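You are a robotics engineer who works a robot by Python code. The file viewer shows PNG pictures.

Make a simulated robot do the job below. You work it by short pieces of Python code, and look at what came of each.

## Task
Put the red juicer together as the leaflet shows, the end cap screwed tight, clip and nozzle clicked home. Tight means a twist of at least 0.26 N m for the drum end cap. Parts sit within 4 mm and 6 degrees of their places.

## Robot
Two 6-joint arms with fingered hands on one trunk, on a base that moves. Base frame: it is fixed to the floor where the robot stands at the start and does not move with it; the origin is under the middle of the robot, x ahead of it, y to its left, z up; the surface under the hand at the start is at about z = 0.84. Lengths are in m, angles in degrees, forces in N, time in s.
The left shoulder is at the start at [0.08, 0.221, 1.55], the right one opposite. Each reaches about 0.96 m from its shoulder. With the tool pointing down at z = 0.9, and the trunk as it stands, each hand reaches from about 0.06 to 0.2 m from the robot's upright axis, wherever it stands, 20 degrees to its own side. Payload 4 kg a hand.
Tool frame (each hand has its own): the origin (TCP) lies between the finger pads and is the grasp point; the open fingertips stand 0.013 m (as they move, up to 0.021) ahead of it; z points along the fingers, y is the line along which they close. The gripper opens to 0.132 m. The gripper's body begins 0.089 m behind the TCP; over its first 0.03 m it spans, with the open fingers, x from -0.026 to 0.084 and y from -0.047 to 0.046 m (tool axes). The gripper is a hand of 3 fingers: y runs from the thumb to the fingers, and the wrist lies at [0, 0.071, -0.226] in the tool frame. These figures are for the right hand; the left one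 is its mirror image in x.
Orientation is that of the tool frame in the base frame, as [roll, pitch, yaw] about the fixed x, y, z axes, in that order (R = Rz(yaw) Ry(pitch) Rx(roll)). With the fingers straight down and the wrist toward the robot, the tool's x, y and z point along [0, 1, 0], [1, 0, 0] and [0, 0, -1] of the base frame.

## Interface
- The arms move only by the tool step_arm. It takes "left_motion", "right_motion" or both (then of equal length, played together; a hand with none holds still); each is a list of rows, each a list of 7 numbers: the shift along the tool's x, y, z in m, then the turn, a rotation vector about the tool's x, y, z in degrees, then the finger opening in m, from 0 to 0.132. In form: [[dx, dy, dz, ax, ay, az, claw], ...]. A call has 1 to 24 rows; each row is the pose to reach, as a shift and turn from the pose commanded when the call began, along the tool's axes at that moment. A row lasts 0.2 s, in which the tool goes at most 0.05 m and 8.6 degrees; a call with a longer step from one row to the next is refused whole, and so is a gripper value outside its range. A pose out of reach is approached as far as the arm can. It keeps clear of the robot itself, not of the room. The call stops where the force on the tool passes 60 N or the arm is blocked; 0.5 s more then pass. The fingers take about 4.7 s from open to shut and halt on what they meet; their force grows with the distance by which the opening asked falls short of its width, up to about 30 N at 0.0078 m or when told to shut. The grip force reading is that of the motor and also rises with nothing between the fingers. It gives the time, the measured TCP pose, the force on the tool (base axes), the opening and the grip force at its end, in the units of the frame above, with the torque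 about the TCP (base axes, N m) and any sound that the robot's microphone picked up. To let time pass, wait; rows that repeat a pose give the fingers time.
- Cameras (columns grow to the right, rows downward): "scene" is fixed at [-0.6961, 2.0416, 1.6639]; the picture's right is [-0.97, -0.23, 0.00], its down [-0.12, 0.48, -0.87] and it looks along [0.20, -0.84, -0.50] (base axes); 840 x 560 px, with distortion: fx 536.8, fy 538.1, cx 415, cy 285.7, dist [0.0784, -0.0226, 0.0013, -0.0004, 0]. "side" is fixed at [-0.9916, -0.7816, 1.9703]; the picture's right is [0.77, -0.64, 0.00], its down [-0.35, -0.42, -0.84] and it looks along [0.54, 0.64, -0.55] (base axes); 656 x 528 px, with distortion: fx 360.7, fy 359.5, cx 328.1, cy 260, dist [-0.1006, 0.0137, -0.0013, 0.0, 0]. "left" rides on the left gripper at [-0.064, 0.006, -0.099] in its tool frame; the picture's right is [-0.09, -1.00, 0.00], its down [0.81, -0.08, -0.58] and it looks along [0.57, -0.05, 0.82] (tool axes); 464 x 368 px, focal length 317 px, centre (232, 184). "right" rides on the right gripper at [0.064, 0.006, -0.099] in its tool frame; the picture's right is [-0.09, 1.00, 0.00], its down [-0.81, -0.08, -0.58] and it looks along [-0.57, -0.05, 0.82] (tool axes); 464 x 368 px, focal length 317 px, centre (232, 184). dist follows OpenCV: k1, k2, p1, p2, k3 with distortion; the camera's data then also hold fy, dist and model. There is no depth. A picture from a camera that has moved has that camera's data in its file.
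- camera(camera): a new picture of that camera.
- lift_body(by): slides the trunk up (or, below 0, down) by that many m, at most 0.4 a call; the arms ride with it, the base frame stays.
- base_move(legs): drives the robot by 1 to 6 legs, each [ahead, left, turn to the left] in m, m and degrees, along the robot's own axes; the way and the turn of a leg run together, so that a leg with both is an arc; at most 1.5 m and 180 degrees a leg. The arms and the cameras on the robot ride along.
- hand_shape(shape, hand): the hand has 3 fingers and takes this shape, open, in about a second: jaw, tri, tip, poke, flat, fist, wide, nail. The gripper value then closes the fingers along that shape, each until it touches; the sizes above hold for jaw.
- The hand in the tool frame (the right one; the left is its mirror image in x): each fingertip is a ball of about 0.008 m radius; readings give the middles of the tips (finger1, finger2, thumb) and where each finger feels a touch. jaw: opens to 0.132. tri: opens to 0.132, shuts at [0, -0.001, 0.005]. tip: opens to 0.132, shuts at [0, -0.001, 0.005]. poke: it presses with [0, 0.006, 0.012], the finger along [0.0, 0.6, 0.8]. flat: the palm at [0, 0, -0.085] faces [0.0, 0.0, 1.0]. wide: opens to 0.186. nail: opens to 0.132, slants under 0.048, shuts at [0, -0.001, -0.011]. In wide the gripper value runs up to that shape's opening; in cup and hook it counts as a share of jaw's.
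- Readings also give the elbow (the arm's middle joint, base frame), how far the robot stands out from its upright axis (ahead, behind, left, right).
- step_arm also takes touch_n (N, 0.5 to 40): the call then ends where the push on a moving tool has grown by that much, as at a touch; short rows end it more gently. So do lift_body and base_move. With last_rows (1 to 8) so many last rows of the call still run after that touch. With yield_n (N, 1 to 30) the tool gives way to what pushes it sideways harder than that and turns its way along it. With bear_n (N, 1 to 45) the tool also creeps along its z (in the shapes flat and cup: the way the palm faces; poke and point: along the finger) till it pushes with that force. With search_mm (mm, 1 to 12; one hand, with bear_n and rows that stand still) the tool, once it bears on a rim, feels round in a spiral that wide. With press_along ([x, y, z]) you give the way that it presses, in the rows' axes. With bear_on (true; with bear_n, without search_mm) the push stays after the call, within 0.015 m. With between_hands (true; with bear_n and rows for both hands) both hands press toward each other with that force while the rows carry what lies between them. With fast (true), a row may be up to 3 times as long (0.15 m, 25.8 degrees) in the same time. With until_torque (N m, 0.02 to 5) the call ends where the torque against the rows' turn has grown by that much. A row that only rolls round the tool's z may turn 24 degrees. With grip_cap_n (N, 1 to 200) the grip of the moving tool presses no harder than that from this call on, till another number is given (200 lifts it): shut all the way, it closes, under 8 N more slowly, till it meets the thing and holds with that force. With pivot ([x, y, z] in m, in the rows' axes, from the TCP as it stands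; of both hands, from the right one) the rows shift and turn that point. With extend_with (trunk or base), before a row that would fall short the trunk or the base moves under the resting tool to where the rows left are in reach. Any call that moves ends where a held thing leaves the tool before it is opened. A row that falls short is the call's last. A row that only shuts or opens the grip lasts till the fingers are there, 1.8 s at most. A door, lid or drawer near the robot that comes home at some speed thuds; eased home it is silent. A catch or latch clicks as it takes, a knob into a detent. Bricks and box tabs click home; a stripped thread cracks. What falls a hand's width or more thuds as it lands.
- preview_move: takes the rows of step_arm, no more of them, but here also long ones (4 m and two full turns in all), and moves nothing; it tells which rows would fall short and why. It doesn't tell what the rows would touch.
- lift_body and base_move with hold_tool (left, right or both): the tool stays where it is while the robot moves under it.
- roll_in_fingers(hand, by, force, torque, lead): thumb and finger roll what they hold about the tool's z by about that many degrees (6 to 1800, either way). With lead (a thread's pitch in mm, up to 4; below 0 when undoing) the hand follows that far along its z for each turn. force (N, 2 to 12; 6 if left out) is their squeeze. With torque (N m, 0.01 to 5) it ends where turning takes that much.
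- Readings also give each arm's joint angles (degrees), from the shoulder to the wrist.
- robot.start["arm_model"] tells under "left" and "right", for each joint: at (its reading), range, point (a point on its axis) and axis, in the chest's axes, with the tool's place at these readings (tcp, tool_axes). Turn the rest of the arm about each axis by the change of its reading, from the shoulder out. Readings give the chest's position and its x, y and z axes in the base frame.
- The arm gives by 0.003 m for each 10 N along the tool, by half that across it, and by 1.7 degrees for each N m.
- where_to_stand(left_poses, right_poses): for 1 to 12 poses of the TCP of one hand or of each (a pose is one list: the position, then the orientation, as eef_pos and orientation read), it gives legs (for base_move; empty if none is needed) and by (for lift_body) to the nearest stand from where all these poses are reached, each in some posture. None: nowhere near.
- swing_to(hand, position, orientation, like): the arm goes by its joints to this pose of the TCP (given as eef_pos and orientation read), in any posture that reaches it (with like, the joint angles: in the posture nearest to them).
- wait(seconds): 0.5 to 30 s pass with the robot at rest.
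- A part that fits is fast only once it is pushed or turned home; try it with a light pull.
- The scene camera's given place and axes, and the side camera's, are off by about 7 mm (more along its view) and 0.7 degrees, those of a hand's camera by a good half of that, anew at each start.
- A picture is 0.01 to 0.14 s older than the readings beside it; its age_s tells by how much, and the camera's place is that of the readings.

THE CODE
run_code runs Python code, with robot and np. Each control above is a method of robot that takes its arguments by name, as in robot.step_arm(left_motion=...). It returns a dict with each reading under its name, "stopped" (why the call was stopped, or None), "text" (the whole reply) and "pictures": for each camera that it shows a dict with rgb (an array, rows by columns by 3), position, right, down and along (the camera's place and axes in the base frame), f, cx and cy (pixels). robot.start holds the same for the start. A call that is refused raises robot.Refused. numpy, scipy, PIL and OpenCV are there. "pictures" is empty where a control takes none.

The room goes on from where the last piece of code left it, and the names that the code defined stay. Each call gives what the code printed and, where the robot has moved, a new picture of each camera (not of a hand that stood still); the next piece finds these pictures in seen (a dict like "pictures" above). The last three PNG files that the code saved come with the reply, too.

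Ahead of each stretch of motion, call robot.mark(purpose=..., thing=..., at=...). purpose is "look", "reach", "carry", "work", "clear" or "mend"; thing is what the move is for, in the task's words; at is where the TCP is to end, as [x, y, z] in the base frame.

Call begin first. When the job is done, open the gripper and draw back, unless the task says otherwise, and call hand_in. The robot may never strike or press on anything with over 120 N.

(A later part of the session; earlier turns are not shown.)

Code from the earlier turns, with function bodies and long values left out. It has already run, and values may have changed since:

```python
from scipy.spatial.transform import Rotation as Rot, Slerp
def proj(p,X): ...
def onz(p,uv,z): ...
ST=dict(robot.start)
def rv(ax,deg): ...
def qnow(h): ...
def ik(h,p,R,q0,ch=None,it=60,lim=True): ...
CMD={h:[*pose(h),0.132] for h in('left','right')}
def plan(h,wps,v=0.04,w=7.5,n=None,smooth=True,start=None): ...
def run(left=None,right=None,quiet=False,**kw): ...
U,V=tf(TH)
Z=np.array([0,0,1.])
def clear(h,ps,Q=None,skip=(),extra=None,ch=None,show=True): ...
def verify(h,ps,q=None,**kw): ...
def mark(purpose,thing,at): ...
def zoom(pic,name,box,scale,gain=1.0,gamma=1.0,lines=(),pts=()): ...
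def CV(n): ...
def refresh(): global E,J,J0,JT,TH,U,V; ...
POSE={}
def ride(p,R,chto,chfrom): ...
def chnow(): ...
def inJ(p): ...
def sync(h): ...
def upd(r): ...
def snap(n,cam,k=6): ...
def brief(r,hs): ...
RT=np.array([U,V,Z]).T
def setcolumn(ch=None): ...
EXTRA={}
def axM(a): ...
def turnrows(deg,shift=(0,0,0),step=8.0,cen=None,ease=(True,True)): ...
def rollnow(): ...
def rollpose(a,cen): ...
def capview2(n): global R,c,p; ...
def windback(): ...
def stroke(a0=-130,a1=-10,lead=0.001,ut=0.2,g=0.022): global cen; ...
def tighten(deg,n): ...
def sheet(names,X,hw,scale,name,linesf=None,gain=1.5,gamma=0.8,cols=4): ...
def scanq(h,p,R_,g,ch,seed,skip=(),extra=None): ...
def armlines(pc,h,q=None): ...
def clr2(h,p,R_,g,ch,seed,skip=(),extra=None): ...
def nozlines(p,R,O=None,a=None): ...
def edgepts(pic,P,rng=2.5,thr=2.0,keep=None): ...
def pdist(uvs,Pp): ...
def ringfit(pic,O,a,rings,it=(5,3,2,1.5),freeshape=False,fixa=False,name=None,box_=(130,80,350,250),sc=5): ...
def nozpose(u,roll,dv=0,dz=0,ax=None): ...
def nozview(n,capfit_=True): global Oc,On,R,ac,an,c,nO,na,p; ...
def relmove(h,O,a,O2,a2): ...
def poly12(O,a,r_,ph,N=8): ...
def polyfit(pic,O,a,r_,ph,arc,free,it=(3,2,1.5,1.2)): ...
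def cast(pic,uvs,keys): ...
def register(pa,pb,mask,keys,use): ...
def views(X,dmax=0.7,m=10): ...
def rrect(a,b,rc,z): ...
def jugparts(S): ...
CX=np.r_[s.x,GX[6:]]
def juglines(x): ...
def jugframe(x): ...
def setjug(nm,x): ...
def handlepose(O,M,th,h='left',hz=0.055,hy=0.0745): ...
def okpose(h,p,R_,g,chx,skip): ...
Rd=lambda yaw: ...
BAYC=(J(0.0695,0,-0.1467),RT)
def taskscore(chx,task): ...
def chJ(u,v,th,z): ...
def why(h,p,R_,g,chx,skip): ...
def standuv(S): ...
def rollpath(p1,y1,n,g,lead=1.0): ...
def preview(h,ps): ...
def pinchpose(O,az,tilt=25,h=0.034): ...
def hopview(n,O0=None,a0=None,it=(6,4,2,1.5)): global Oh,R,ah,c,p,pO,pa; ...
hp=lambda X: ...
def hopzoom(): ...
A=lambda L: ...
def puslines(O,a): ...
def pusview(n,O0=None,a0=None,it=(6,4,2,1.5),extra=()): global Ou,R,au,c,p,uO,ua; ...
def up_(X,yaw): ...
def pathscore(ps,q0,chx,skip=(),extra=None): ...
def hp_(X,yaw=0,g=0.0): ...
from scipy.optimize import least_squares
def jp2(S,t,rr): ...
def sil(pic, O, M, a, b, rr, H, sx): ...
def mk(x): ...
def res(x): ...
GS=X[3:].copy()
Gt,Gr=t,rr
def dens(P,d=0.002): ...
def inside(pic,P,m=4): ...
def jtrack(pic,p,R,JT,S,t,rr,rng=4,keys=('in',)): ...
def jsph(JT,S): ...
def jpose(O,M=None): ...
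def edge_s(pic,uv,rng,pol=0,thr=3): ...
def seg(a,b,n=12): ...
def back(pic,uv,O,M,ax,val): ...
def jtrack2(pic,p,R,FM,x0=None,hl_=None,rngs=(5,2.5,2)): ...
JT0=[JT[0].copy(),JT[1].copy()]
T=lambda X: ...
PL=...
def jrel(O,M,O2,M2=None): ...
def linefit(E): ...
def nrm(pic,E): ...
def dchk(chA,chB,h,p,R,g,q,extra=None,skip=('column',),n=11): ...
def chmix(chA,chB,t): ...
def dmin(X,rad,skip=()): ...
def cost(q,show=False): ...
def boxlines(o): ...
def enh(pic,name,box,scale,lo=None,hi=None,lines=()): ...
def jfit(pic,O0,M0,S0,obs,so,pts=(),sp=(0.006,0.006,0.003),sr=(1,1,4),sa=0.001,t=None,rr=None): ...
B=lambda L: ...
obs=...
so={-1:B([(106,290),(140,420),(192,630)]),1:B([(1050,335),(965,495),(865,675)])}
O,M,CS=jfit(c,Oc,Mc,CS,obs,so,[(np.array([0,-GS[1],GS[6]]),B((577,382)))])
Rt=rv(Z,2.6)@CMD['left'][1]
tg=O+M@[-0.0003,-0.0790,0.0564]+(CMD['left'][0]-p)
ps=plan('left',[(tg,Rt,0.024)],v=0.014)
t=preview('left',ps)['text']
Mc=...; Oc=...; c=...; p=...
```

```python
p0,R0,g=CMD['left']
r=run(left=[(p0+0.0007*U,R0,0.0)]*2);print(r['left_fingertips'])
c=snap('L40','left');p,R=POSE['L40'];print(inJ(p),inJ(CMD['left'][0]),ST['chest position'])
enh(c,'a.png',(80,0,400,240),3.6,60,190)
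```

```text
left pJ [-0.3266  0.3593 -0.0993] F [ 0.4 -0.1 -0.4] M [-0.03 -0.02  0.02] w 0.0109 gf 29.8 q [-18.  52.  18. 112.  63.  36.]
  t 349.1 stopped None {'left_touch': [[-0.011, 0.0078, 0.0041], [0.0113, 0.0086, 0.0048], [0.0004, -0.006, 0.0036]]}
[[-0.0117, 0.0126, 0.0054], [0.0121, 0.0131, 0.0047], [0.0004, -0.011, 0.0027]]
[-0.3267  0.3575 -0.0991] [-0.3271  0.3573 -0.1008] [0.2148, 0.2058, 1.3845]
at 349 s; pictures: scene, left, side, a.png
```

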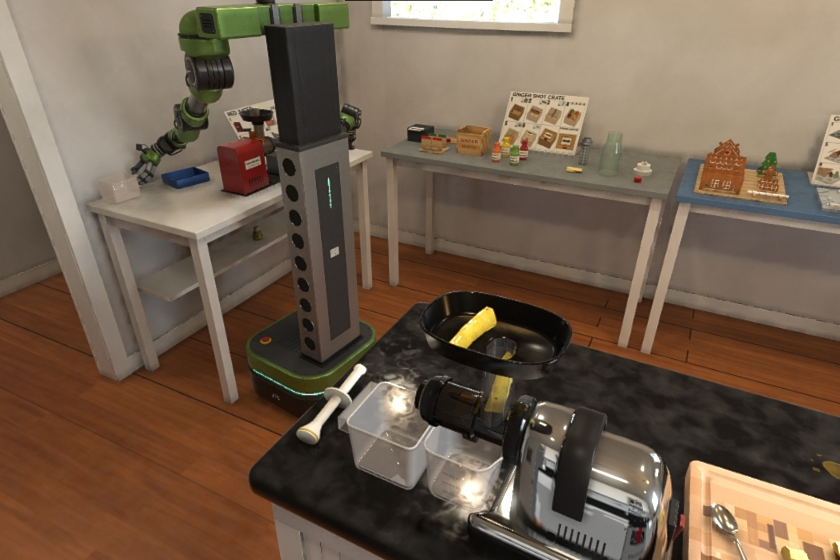

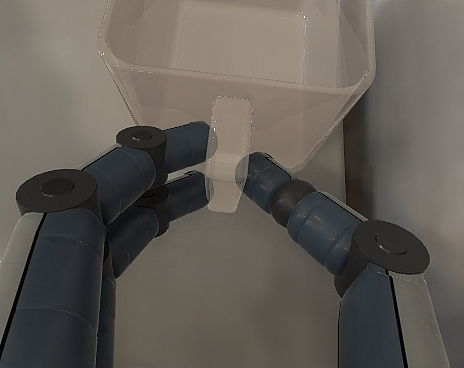

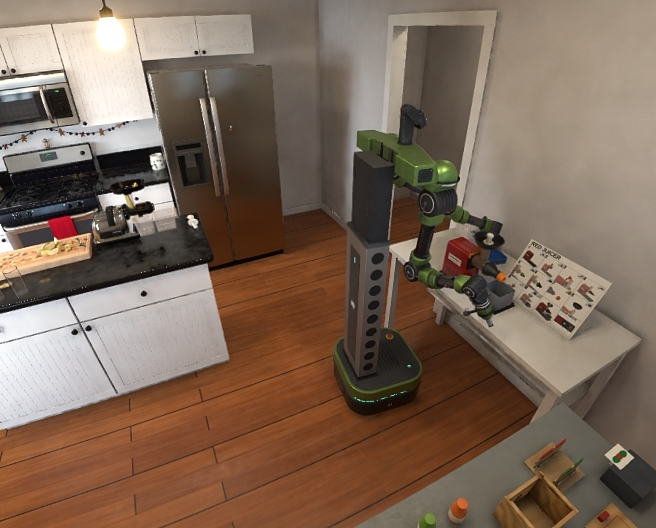

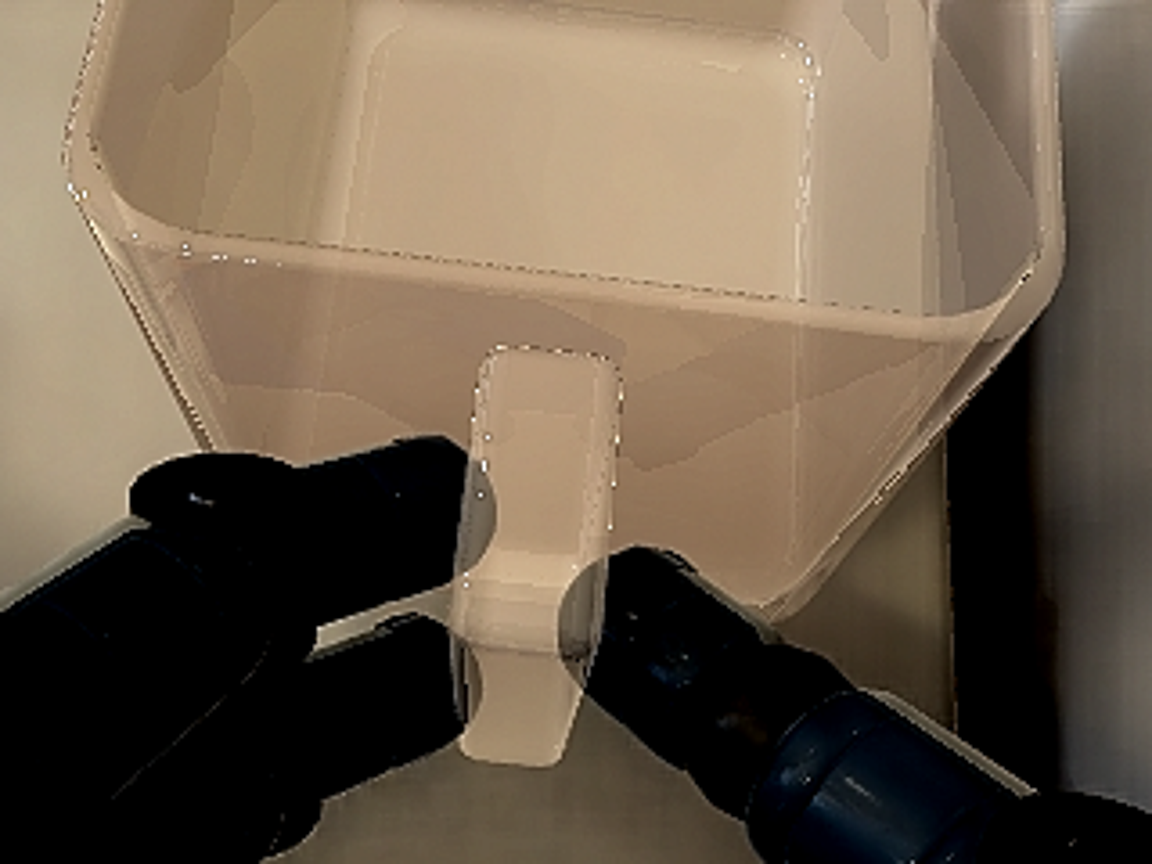

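```python
B=lambda L:np.array(L)/3.6+[80,0]
obs={'rim':B([(96,8),(66,135),(1056,10),(1066,220)]),'in':B([(118,12),(92,130),(118,192),(240,238),(500,267),(760,298),(910,314),(1015,285),(1039,220),(1034,60)]),
'base':B([(350,612)])[:0].reshape(0,2),'ht':B([(474,420),(456,540),(622,420),(608,570),(520,653)]),'hb':B([(485,764),(535,768)])};obs.pop('base')
so={-1:B([(85,222),(140,332),(196,445)]),1:B([(1035,330),(930,465),(805,610)])}
O,M,_=jfit(c,Oc,Mc,CS,obs,so,[(np.array([0,-GS[1],GS[6]]),B((553,349)))],sa=0.0003);print(inJ(O),np.degrees(Rot.from_matrix(RT.T@M).as_rotvec()),M.T@(p-O))
JT=[R.T@(O-p),R.T@M];JC0=[JT[0].copy(),JT[1].copy()];EXTRA['left']=jsph(JT,CS)
enh(c,'a.png',(80,0,400,240),3.6,60,190,lines=[O+v@M.T for v in jp2(CS,Gt,Gr).values()])
off=np.zeros(3);zt=chnow()[0][2];SK=('bin','binhandle')
ins=[jpose(J(0.0695,v_,-0.142)) for v_ in(-0.16,-0.08,0)]
for S in [(-0.33,-0.58,-40),(-0.214,-0.381,-22),(-0.214,-0.6,-22),(-0.25,-0.6,-30),(-0.3,-0.6,-22),(-0.3,-0.55,-35),(-0.35,-0.55,-30),(-0.38,-0.55,-40),(-0.25,-0.65,-35),(-0.25,-0.55,-45),(-0.2,-0.68,-30),(-0.33,-0.62,-45),(-0.4,-0.55,-50)]:
    ch=chJ(*S,zt);setcolumn(ch);q=np.array([-60,0,95,135,50,-15.]);Q=[];E=[]
    for P_ in ins: q,e=ik('left',P_[0],P_[1],q,ch);Q.append(q);E.append(e)
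    rs=clear('left',ins,Q,ch=ch,show=False,skip=SK)
    print(S,round(max(E),4),Q[0].round(0),Q[-1].round(0),rs['column'])
setcolumn()
```

```text
[ 3.  -0.7  0.2] [-1.24 -1.22 -2.14] 0.0003 [ 0.4 -0.1  0.5  0.2 -0.1 -1.  -2.   0.4  0.   0.2 -0.2 -2.5 -1.7 -1.  -0.5  0.2  0.3 -0.1  0.2 -0.2 -0.5 -0.8 -0.5 -0.3  2.   2.5  0.4  0.2  1.8]
[-0.4049  0.3598 -0.1532] [ 0.3645 -1.3098 88.4041] [ 0.0009 -0.0787  0.0533]
(-0.33, -0.58, -40) 0.0001 [-65.  20.  76. 130.  57.  -5.] [-48.  23.  71. 142.  43. -20.] (0.083, 0, 'elbow')
(-0.214, -0.381, -22) 0.0001 [-101.   12.   88.  124.   73.    4.] [-81.   8.  93. 134.  58. -11.] (-0.026, 0, 'fore')
(-0.214, -0.6, -22) 0.0 [-73.   9.  91. 139.  52. -17.] [-54.  17.  80. 156.  40. -37.] (0.052, 0, 'elbow')
(-0.25, -0.6, -30) 0.0 [-69.  11.  88. 136.  54. -13.] [-50.  18.  79. 151.  41. -31.] (0.059, 0, 'elbow')
(-0.3, -0.6, -22) 0.0001 [-75.  23.  72. 135.  49. -11.] [-58.  31.  59. 146.  35. -25.] (0.063, 0, 'elbow')
(-0.3, -0.55, -35) 0.0001 [-72.  17.  80. 130.  59.  -5.] [-54.  20.  76. 142.  45. -20.] (0.06, 0, 'elbow')
(-0.35, -0.55, -30) 0.0 [-75.  28.  64. 128.  54.  -1.] [-59.  32.  57. 137.  40. -13.] (0.069, 0, 'elbow')
(-0.38, -0.55, -40) 0.0001 [-68.  29.  62. 126.  56.   2.] [-52.  31.  58. 134.  42. -10.] (0.095, 0, 'elbow')
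(-0.25, -0.65, -35) 0.0001 [-59.  10.  90. 139.  52. -17.] [-41.  18.  78. 155.  39. -36.] (0.076, 0, 'elbow')
(-0.25, -0.55, -45) 0.0001 [-67.   5.  96. 129.  65.  -5.] [-45.   7.  94. 144.  49. -23.] (0.064, 0, 'elbow')
(-0.2, -0.68, -30) 0.004 [-57.   6.  95. 146.  48. -25.] [-39.  17.  80. 164.  37. -47.] (0.075, 0, 'elbow')
(-0.33, -0.62, -45) 0.0001 [-57.  17.  80. 133.  55.  -8.] [-39.  22.  72. 145.  42. -24.] (0.095, 0, 'elbow')
(-0.4, -0.55, -50) 0.0 [-61.  27.  65. 126.  59.   3.] [-44.  28.  63. 134.  46. -10.] (0.115, 0, 'elbow')
at 349 s; pictures: a.png
```

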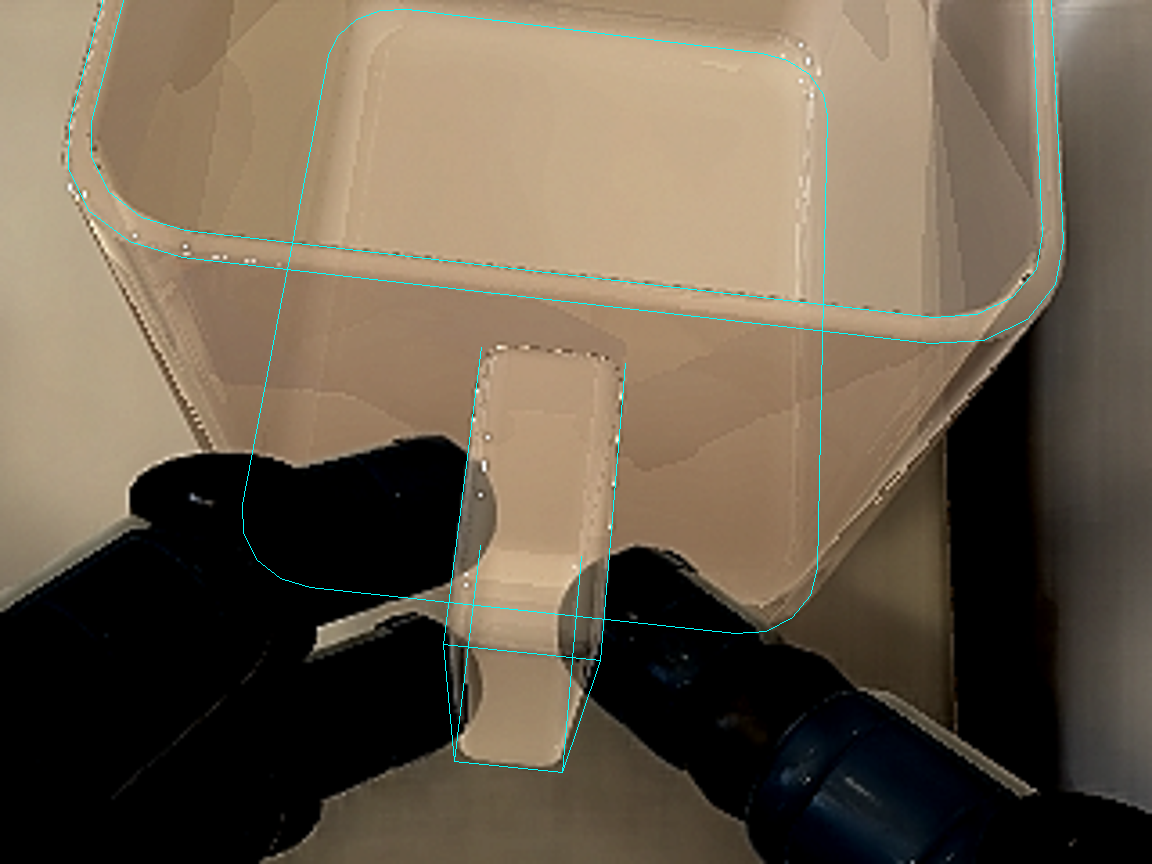

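```python
obs['base']=B([(440,587),(600,17),(700,27)])
O,M,_=jfit(c,Oc,Mc,CS,obs,so,[(np.array([0,-GS[1],GS[6]]),B((553,349)))],sa=0.0003,sr=(0.4,1,4));print(inJ(O),np.degrees(Rot.from_matrix(RT.T@M@rv(Z,-90)).as_rotvec()),M.T@(p-O))
JT=[R.T@(O-p),R.T@M];JC0=[JT[0].copy(),JT[1].copy()];EXTRA['left']=jsph(JT,CS)
chA=chnow();chB=(chA[0]-0.24*chA[1][:,0],chA[1]);print(inJ(chB[0]));off=CMD['left'][0]-p
for (u_,v_,yaw) in((-0.27,0.12,30),(-0.29,0.12,35),(-0.27,0.12,20),(-0.30,0.13,45)):
    print('---',u_,v_,yaw)
    w=[jpose(O+0.025*Z-0.006*V,M),jpose(J(-0.385,0.30,-0.10),RT@rv(Z,76)),jpose(J(u_,v_,-0.10),RT@rv(Z,yaw))]
    ps=plan('left',w,v=0.03,w=6);Q=verify('left',ps,extra=EXTRA['left'],skip=SK)
    print(dchk(chA,chB,'left',*ps[-1],Q[-1],extra=EXTRA['left'],skip=('column','table')+SK))
    st=(*ride(ps[-1][0],ps[-1][1],chB,chA),0.0);setcolumn(chB)
    ps2=plan('left',[jpose(J(-0.19,-0.165,-0.11),RT@rv(Z,yaw*0.6)),jpose(J(0.02,-0.16,-0.125),RT@rv(Z,2)),jpose(J(0.0695,-0.135,-0.133))],start=st);Q2=verify('left',ps2,Q[-1],ch=chB,extra=EXTRA['left'],skip=SK);setcolumn()
```

```text
[2.8 0.3 1.7] [-0.25 -1.17 -2.07] -0.0002 [-0.1 -0.   0.1  0.3 -0.5 -0.8 -1.8  0.3 -0.1  0.2 -0.2 -2.1 -1.5 -1.3 -0.6  0.2  0.2 -0.2 -0.7  0.9  0.6 -2.2  0.3  0.9 -1.2 -1.2 -1.4  2.5  3.6  2.3  0.2
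  1.7]
[-0.4058  0.3596 -0.1516] [ 1.0171  0.3828 -1.5243] [ 0.0009 -0.0788  0.053 ]
[-0.2461 -0.6191  0.3906]
--- -0.27 0.12 30
rows 14 maxerr 0.0001 at 3 qmin [-49. -16.  24. 114.  63. -19.] qmax [-18.  50. 124. 139.  71.  32.] end [-49. -16. 124. 139.  63. -19.] maxstep 19.0
clear {'table': (0.012, 0, 'held'), 'motor': (-0.017, 8, 'body')}
(-0.015, 'motor', 0.0, 'body')
rows 11 maxerr 0.0000 at 2 qmin [-69. -16.  85. 136.  49. -22.] qmax [-53.  15. 124. 144.  65. -15.] end [-68.  15.  85. 144.  49. -22.] maxstep 6.0
clear {'table': (0.019, 10, 'held'), 'motor': (0.027, 9, 'held'), 'jug': (0.024, 10, 'held'), 'bracket': (0.035, 10, 'held'), 'capd': (0.041, 10, 'held')}
--- -0.29 0.12 35
rows 13 maxerr 0.0001 at 3 qmin [-48. -15.  25. 114.  65. -16.] qmax [-18.  50. 124. 137.  71.  31.] end [-48. -15. 124. 137.  65. -16.] maxstep 20.0
clear {'table': (0.012, 0, 'held'), 'motor': (-0.014, 6, 'wrist')}
(-0.009, 'motor', 0.0, 'body')
rows 11 maxerr 0.0000 at 2 qmin [-69. -15.  85. 134.  49. -22.] qmax [-52.  15. 123. 144.  67. -12.] end [-68.  15.  85. 144.  49. -22.] maxstep 6.0
clear {'table': (0.019, 10, 'held'), 'motor': (0.027, 9, 'held'), 'jug': (0.024, 10, 'held'), 'bracket': (0.035, 10, 'held'), 'capd': (0.041, 10, 'held')}
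--- -0.27 0.12 20
rows 15 maxerr 0.0001 at 3 qmin [-45. -23.  24. 114.  53. -30.] qmax [-18.  50. 129. 150.  71.  32.] end [-45. -23. 129. 150.  53. -30.] maxstep 19.0
clear {'table': (0.012, 0, 'held'), 'motor': (-0.009, 6, 'wrist')}
(0.013, 'motor', 0.0, 'body')
rows 11 maxerr 0.0000 at 2 qmin [-69. -22.  85. 141.  49. -27.] qmax [-49.  15. 129. 147.  59. -20.] end [-68.  15.  85. 144.  49. -22.] maxstep 6.0
clear {'table': (0.019, 10, 'held'), 'motor': (0.027, 9, 'held'), 'jug': (0.024, 10, 'held'), 'bracket': (0.035, 10, 'held'), 'capd': (0.041, 10, 'held')}
--- -0.3 0.13 45
rows 13 maxerr 0.0001 at 3 qmin [-47.  -8.  24. 114.  64. -10.] qmax [-18.  50. 117. 132.  72.  32.] end [-47.  -8. 117. 132.  72. -10.] maxstep 19.0
clear {'table': (0.012, 0, 'held'), 'motor': (-0.025, 12, 'body')}
(-0.025, 'motor', 0.0, 'body')
rows 11 maxerr 0.0000 at 2 qmin [-69.  -8.  85. 130.  49. -22.] qmax [-50.  15. 118. 144.  73.  -8.] end [-68.  15.  85. 144.  49. -22.] maxstep 6.0
clear {'table': (0.019, 10, 'held'), 'motor': (0.027, 9, 'held'), 'jug': (0.024, 10, 'held'), 'bracket': (0.035, 10, 'held'), 'capd': (0.041, 10, 'held')}
at 349 s; pictures: none, as the robot has not moved
```

```python
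for (u_,v_,yaw) in((-0.35,0.17,28),(-0.36,0.15,32),(-0.34,0.16,22)):
    print('---',u_,v_,yaw)
    w=[jpose(O+0.025*Z-0.004*V,rv(Z,-2)@M),jpose(J(-0.41,0.325,-0.10),RT@rv(Z,72)),jpose(J(-0.405,0.25,-0.095),RT@rv(Z,48)),jpose(J(u_,v_,-0.10),RT@rv(Z,yaw))]
    ps=plan('left',w,v=0.03,w=6);Q=verify('left',ps,extra=EXTRA['left'],skip=SK)
    print(dchk(chA,chB,'left',*ps[-1],Q[-1],extra=EXTRA['left'],skip=('column','table')+SK))
    st=(*ride(ps[-1][0],ps[-1][1],chB,chA),0.0);setcolumn(chB)
    ps2=plan('left',[jpose(J(-0.22,-0.165,-0.11),RT@rv(Z,yaw*0.6)),jpose(J(0.02,-0.165,-0.125),RT@rv(Z,2)),jpose(J(0.0695,-0.135,-0.133))],start=st);Q2=verify('left',ps2,Q[-1],ch=chB,extra=EXTRA['left'],skip=SK);setcolumn()
print(dchk(chA,chB,'right',*CMD['right'],qnow('right')))
```

```text
--- -0.35 0.17 28
rows 13 maxerr 0.0001 at 3 qmin [-27. -21.  28. 115.  50. -41.] qmax [-18.  48. 128. 159.  67.  29.] end [-27. -21. 128. 159.  50. -41.] maxstep 19.0
clear {'table': (0.012, 0, 'held'), 'motor': (0.035, 6, 'wrist')}
(0.071, 'motor', 0.0, 'body')
rows 13 maxerr 0.0000 at 4 qmin [-70. -22.  85. 138.  49. -36.] qmax [-32.  15. 129. 155.  62. -17.] end [-68.  15.  85. 144.  49. -22.] maxstep 8.0
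clear {'table': (0.019, 12, 'held'), 'motor': (0.029, 11, 'held'), 'jug': (0.024, 12, 'held'), 'bracket': (0.035, 12, 'held'), 'capd': (0.041, 12, 'held')}
--- -0.36 0.15 32
rows 13 maxerr 0.0001 at 0 qmin [-31. -22.  29. 115.  52. -33.] qmax [-18.  48. 129. 152.  67.  29.] end [-31. -22. 129. 152.  52. -32.] maxstep 19.0
clear {'table': (0.012, 0, 'held'), 'motor': (0.036, 5, 'wrist')}
(0.07, 'motor', 0.0, 'body')
rows 13 maxerr 0.0000 at 3 qmin [-70. -23.  85. 136.  49. -28.] qmax [-36.  15. 129. 148.  64. -15.] end [-68.  15.  85. 144.  49. -22.] maxstep 7.0
clear {'table': (0.019, 12, 'held'), 'motor': (0.029, 11, 'held'), 'jug': (0.024, 12, 'held'), 'bracket': (0.035, 12, 'held'), 'capd': (0.041, 12, 'held')}
--- -0.34 0.16 22
rows 14 maxerr 0.0198 at 13 qmin [-26. -25.  28. 115.  47. -50.] qmax [-18.  48. 131. 164.  67.  29.] end [-26. -25. 131. 164.  47. -50.] maxstep 19.0
clear {'table': (0.012, 0, 'held'), 'motor': (0.035, 6, 'wrist')}
(0.078, 'motor', 0.0, 'body')
rows 13 maxerr 0.0000 at 2 qmin [-69. -26.  85. 141.  47. -44.] qmax [-31.  15. 131. 162.  59. -20.] end [-68.  15.  85. 144.  49. -22.] maxstep 9.0
clear {'table': (0.019, 12, 'held'), 'motor': (0.029, 11, 'held'), 'jug': (0.024, 12, 'held'), 'bracket': (0.035, 12, 'held'), 'capd': (0.041, 12, 'held')}
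(0.063, 'table', 0.0, 'fing')
at 349 s; pictures: none, as the robot has not moved
```

```python
w=[jpose(O+0.025*Z-0.004*V,rv(Z,-2)@M),jpose(J(-0.415,0.33,-0.09),RT@rv(Z,72)),jpose(J(-0.415,0.26,-0.08),RT@rv(Z,50)),jpose(J(-0.37,0.18,-0.095),RT@rv(Z,36))]
ps=plan('left',w,v=0.028,w=6);Q=verify('left',ps,extra=EXTRA['left'],skip=SK)
rs=clear('left',ps,Q,extra=EXTRA['left'],skip=SK+('table',),show=False);dm=min(v[0] for v in rs.values())
print(dchk(chA,chB,'left',*ps[-1],Q[-1],extra=EXTRA['left'],skip=('column','table')+SK))
t=preview('left',ps)['text']
if dm>0.035 and 'every row is in reach' in t:
    mark('carry','clear jug',jpose(BAYC[0])[0])
    r=run(left=ps)
    c=snap('L41','left');p,R=POSE['L41'];print(inJ(p),inJ(CMD['left'][0]))
    O,M=p+R@JT[0],R@JT[1]
    enh(c,'a.png',(80,0,400,240),3.6,60,210,lines=[O+v@M.T for v in jp2(CS,Gt,Gr).values()])
```

```text
rows 13 maxerr 0.0001 at 3 qmin [-27. -16.  27. 115.  55. -33.] qmax [-18.  48. 126. 152.  67.  30.] end [-27. -16. 126. 152.  55. -33.] maxstep 19.0
clear {'table': (0.011, 0, 'held'), 'motor': (0.047, 2, 'fore')}
(0.069, 'motor', 0.0, 'body')
every row is in reach
left fingertips at the last pose, as now bent (base frame): [[0.737, 0.205, 0.958], [0.723, 0.199, 0.939], [0.738, 0.18, 0.95]]
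left pJ [-0.3233  0.1194 -0.0412] F [-0.7  0.7 -1. ] M [-0.04 -0.03 -0.02] w 0.0109 gf 30.1 q [-27. -16. 126. 152.  55. -33.]
  t 352.2 stopped None {'left_touch': [[-0.0119, 0.0085, 0.0044], [0.0119, 0.0087, 0.0045], [-0.0006, -0.0067, 0.0033]]}
[-0.3239  0.117  -0.041 ] [-0.3233  0.1166 -0.0437]
at 352 s; pictures: scene, left, side, a.png
```

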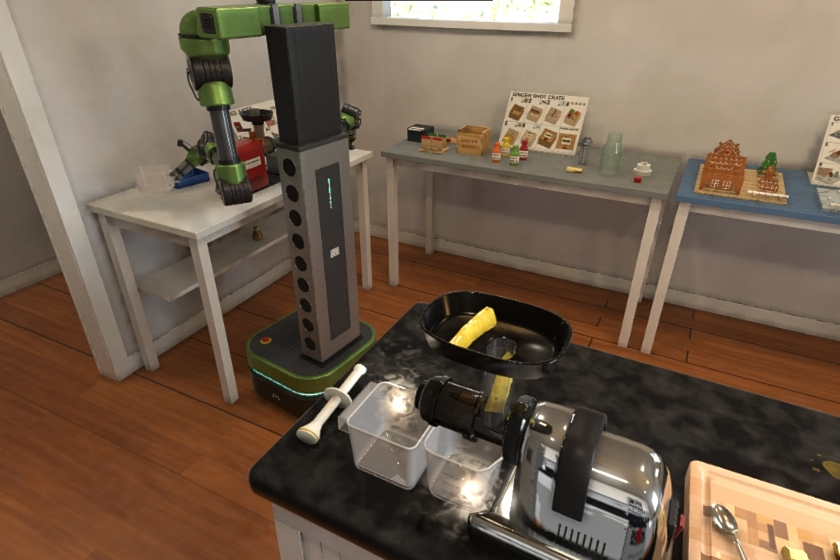

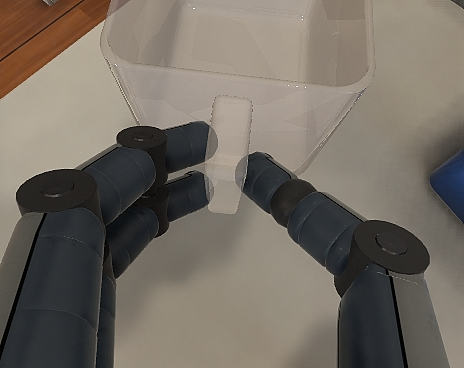

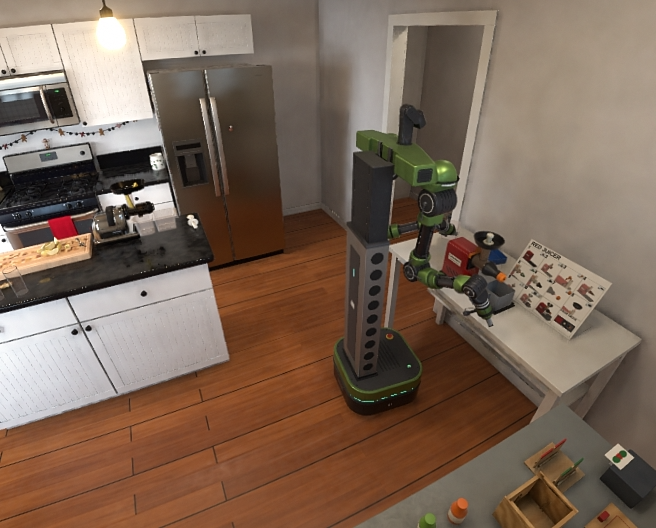

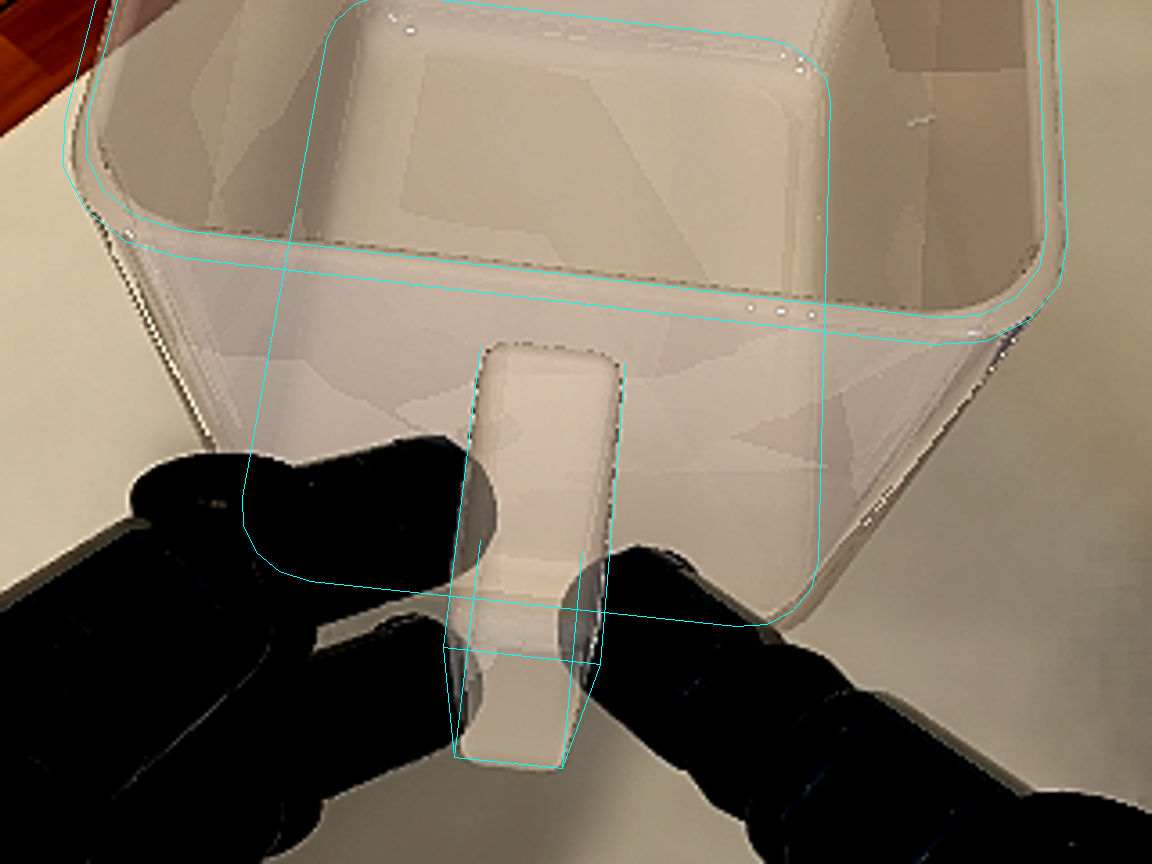

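```python
obs={'rim':B([(106,8),(72,140),(1054,10),(1063,220)]),'in':B([(126,12),(98,135),(122,192),(240,236),(500,264),(760,294),(910,310),(1015,278),(1036,220),(1030,60)]),
'base':B([(440,602),(600,32),(700,43)]),'ht':B([(473,420),(456,540),(621,420),(607,570),(520,655)]),'hb':B([(485,769),(535,772)])}
so={-1:B([(90,222),(143,332),(198,445)]),1:B([(1033,328),(930,465),(805,620)])}
O,M,_=jfit(c,O,M,CS,obs,so,[(np.array([0,-GS[1],GS[6]]),B((553,345)))],sa=0.0002,sr=(2,2,3));print(M.T@(p-O))
JT=[R.T@(O-p),R.T@M];EXTRA['left']=jsph(JT,CS)
r=upd(robot.base_move(legs=[[-0.24,0,0]]));brief(r,['left','right']);sync('left');sync('right');setcolumn();print(inJ(chnow()[0]),CMD['left'][2])
off=np.zeros(3)
ps2=plan('left',[jpose(J(-0.24,-0.165,-0.11),RT@rv(Z,22)),jpose(J(0.015,-0.165,-0.125),RT@rv(Z,2)),jpose(J(0.0685,-0.13,-0.134))]);Q2=verify('left',ps2,extra=EXTRA['left'],skip=SK)
t=preview('left',ps2)['text']
```

```text
[ 1.  -1.5 -0.9] [-1.11 -0.54 -0.25] -0.0005 [-0.4  0.   0.4  0.  -0.4 -0.9 -1.5  0.2 -0.2 -0.2 -0.5 -2.3 -1.8 -1.6 -0.4  0.3  0.6 -0.5 -0.2 -0.1 -0.4  0.5  0.5 -0.1 -1.2 -1.4 -1.5  2.4  3.   2.7  0.2
  2.6]
[ 0.0008 -0.0783  0.0524]
left pJ [-0.3568 -0.1205 -0.0402] F [-1.   0.2 -1.3] M [-0.03 -0.04  0.  ] w 0.0109 gf 30.0 q [-27. -16. 126. 152.  55. -33.]
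right pJ [ 0.2548 -0.4309 -0.0654] F [ 0.1 -0.2  0.3] M [0.02 0.   0.03] w 0.0555 gf 0.2 q [  80.  -14.  130.   20.  -93. -141.]
  t 354.5 stopped None {'left_touch': [[-0.0122, 0.0076, 0.0043], [0.0119, 0.0072, 0.0047], [-0.0005, -0.0069, 0.0032]]}
[-0.2434 -0.62    0.3928] 0.0
rows 14 maxerr 0.0000 at 2 qmin [-69. -18.  83. 135.  47. -32.] qmax [-30.  16. 126. 151.  64. -14.] end [-66.  16.  83. 144.  47. -23.] maxstep 7.0
clear {'table': (0.02, 13, 'held'), 'motor': (0.024, 12, 'held'), 'jug': (0.02, 13, 'held'), 'bracket': (0.03, 13, 'held'), 'drum': (0.048, 13, 'held'), 'capd': (0.036, 13, 'held')}
every row is in reach
left fingertips at the last pose, as now bent (base frame): [[0.333, -0.103, 0.917], [0.319, -0.1, 0.898], [0.319, -0.125, 0.908]]
at 354 s; pictures: scene, right, left, side
```

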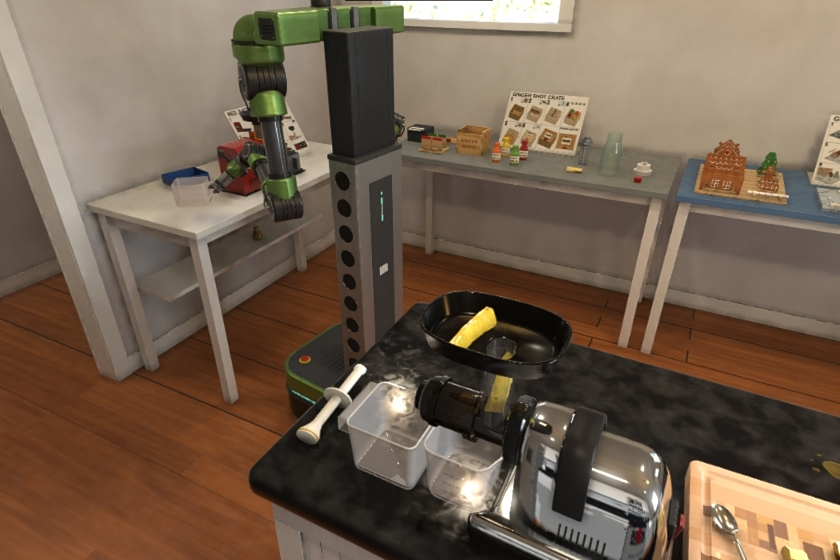

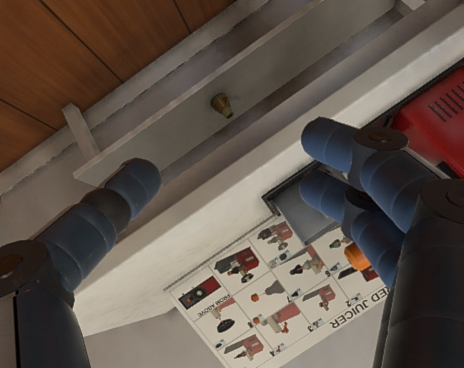

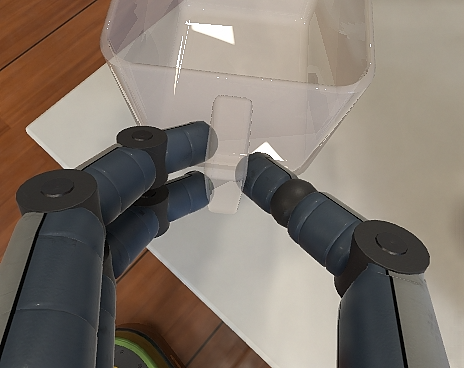

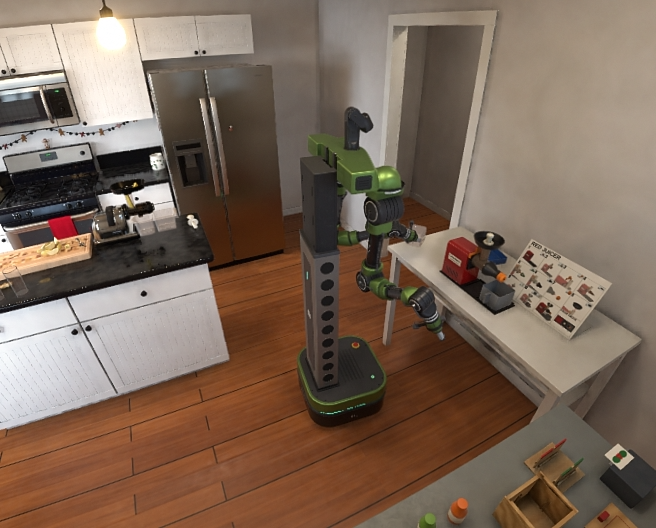

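```python
ps2=plan('left',[jpose(J(-0.24,-0.165,-0.11),RT@rv(Z,22)),jpose(J(0.02,-0.165,-0.125),RT@rv(Z,2)),jpose(J(0.06,-0.145,-0.132)),jpose(J(0.067,-0.112,-0.136))]);Q2=verify('left',ps2,extra=EXTRA['left'],skip=SK)
print(np.array([inJ(x[0]+x[1]@JT[0]) for x in ps2[-6:]]).round(3))
r=run(left=ps2)
c=snap('L42','left');p,R=POSE['L42'];print(inJ(p),inJ(CMD['left'][0]))
O,M=p+R@JT[0],R@JT[1];print(inJ(O),np.degrees(Rot.from_matrix(RT.T@M).as_rotvec()).round(2))
enh(c,'a.png',(0,0,464,240),2.6,20,210,lines=[O+v@M.T for v in jp2(CS,Gt,Gr).values()]+PL)
enh(c,'b.png',(80,0,400,240),3.6,40,210)
```

```text
rows 15 maxerr 0.0000 at 2 qmin [-69. -18.  82. 135.  46. -32.] qmax [-30.  16. 126. 151.  64. -14.] end [-64.  16.  82. 145.  46. -25.] maxstep 7.0
clear {'table': (0.018, 14, 'held'), 'motor': (0.021, 14, 'held'), 'jug': (0.012, 14, 'held'), 'bracket': (0.017, 14, 'held'), 'drum': (0.034, 14, 'held'), 'capd': (0.022, 14, 'held')}
[[-0.071 -0.164 -0.12 ]
 [-0.03  -0.164 -0.122]
 [ 0.01  -0.161 -0.125]
 [ 0.042 -0.147 -0.13 ]
 [ 0.064 -0.128 -0.134]
 [ 0.067 -0.112 -0.136]]
left pJ [ 0.0699 -0.1927 -0.0826] F [ 2.3 -7.   2. ] M [-0.11  0.02  0.06] w 0.0108 gf 30.3 q [-65.  16.  83. 145.  47. -24.]
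  t 358.0 stopped None {'left_touch': [[-0.0116, 0.0073, 0.0037], [0.0111, 0.007, 0.0038], [0.0004, -0.007, 0.0029]]}
[ 0.0706 -0.194  -0.084 ] [ 0.0678 -0.1903 -0.0836]
[ 0.0696 -0.1159 -0.1367] [-0.19 -0.07  0.19]
at 358 s; pictures: scene, left, side, a.png, b.png
```

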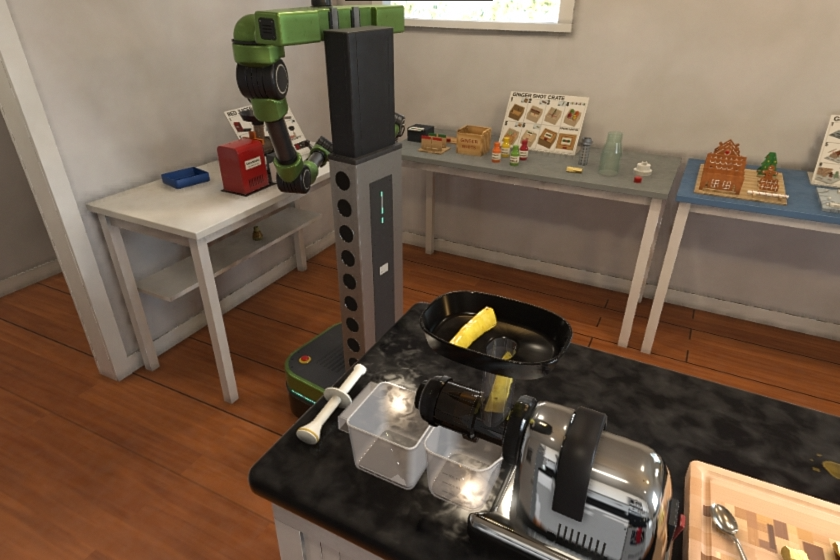

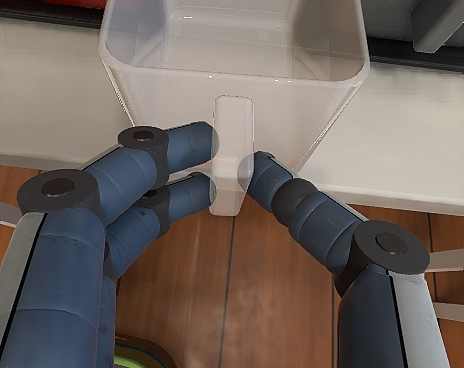

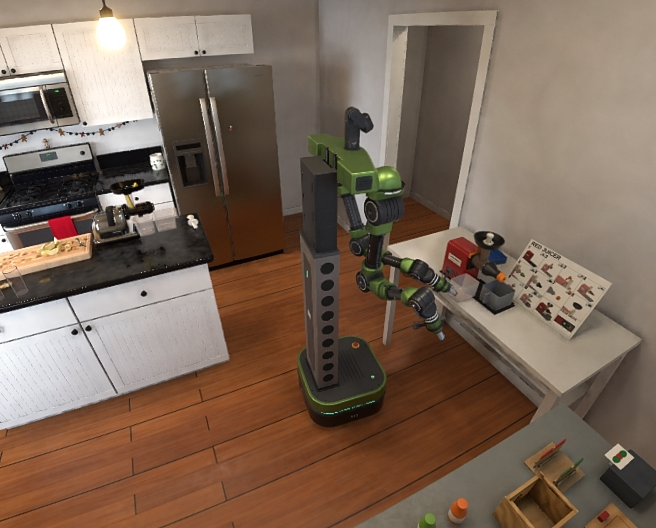

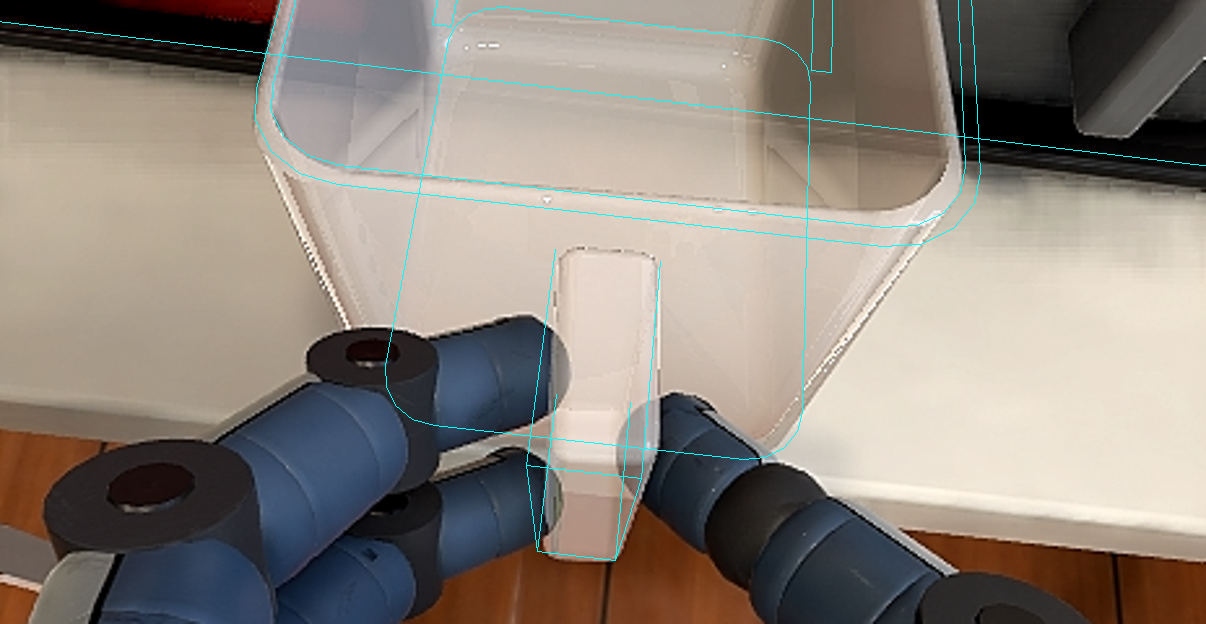

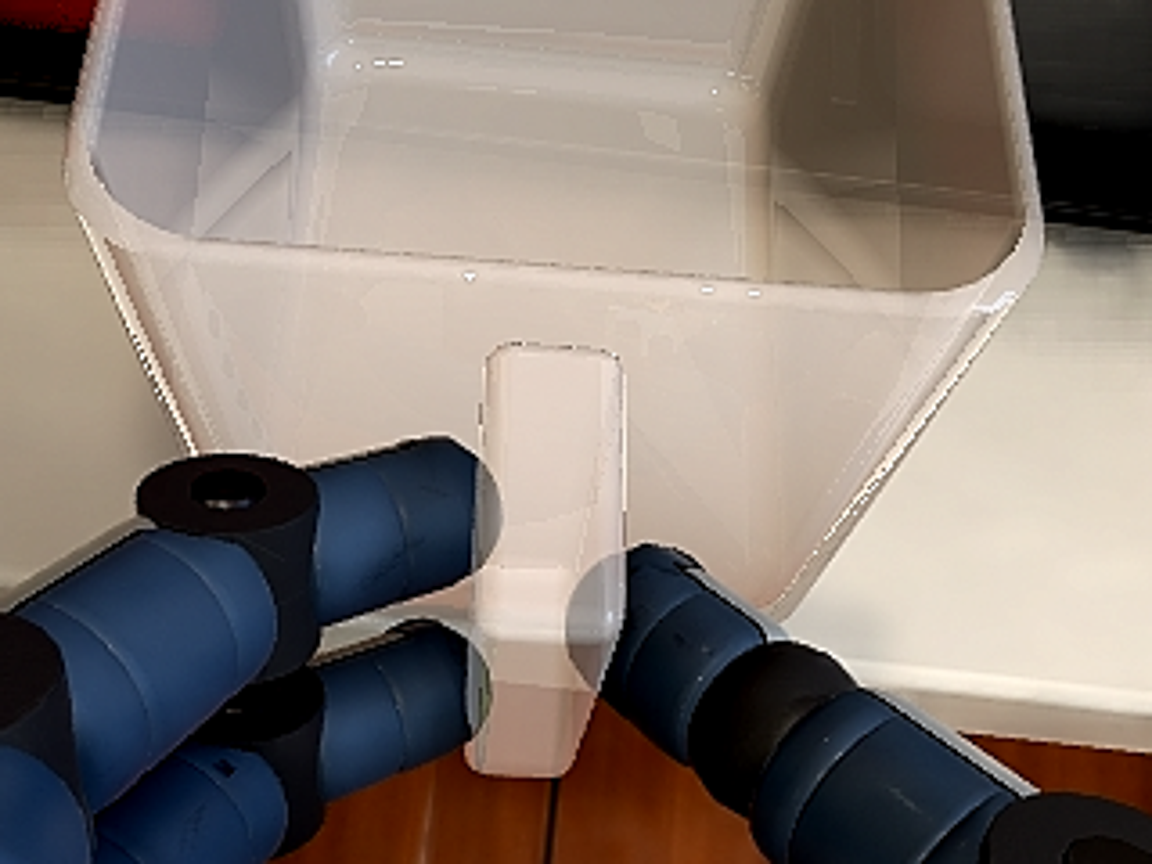

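```python
obs={'rim':B([(99,8),(66,150),(1008,10),(1040,215)]),'in':B([(122,12),(92,150),(116,205),(240,240),(500,260),(760,281),(900,291),(992,268),(1021,200),(1000,70)]),
'base':B([(440,603)]),'ht':B([(480,420),(473,540),(624,420),(627,570),(540,688)])[:4],'hb':B([(490,776),(545,777)])}
so={-1:B([(78,222),(128,332),(186,445)]),1:B([(1012,312),(905,465),(790,612)])}
O,M,_=jfit(c,O,M,CS,obs,so,[(np.array([0,-GS[1],GS[6]]),B((556,344)))],sa=0.0002,sr=(5,5,5),sp=(0.01,0.01,0.01));print(inJ(O),np.degrees(Rot.from_matrix(RT.T@M).as_rotvec()).round(2),M.T@(p-O))
for sx in(-1,1):
    for sy in(-1,1): print(sx,sy,inJ(O+M@[sx*0.043,sy*0.055,0]))
enh(c,'a.png',(0,0,464,240),2.6,20,210,lines=[O+v@M.T for v in jp2(CS,Gt,Gr).values()]+PL+[J(0.1795,0.0008,-0.1467)+v@RT.T for v in jp2(GS,Gt,Gr).values()])
enh(c,'b.png',(100,0,380,80),4.2,70,200)
for nm,uv,z in(('front',(0,48),-0.151),('front',(250,75),-0.151),('front',(970,160),-0.151),('front',(1200,191),-0.151),('handle b',(1105,137),-0.1215)): print(nm,inJ(onz(c,np.array(uv)/2.6,J(0,0,z)[2])))
cr=snap('R77','right');zoom(cr,'c.png',(230,60,464,300),4.5,1.6,0.7)
```

```text
[-5.1 -2.2 -5.2] [-3.07  1.24  3.63] 0.0 [-0.2  0.6 -0.4 -0.2 -1.  -0.1 -0.2 -0.1 -0.   0.3  0.2 -1.8  0.3 -0.3 -5.7 -0.  -0.1 -0.6  0.5  0.5  0.1 -1.9 -1.1  1.4  2.   2.2 -0.4 -0.1  1.5]
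[ 0.0646 -0.1181 -0.1418] [-3.26  1.16  3.81] [-0.0003 -0.0792  0.0534]
-1 -1 [ 0.0254 -0.1758 -0.1378]
-1 1 [ 0.018  -0.0662 -0.144 ]
1 -1 [ 0.1112 -0.1701 -0.1397]
1 1 [ 0.1038 -0.0605 -0.1459]
front [-0.0982 -0.076  -0.151 ]
front [-0.0318 -0.0751 -0.151 ]
front [ 0.1646 -0.0747 -0.151 ]
front [ 0.2286 -0.0759 -0.151 ]
handle b [ 0.182  -0.0893 -0.1215]
at 358 s; pictures: a.png, b.png, c.png
```

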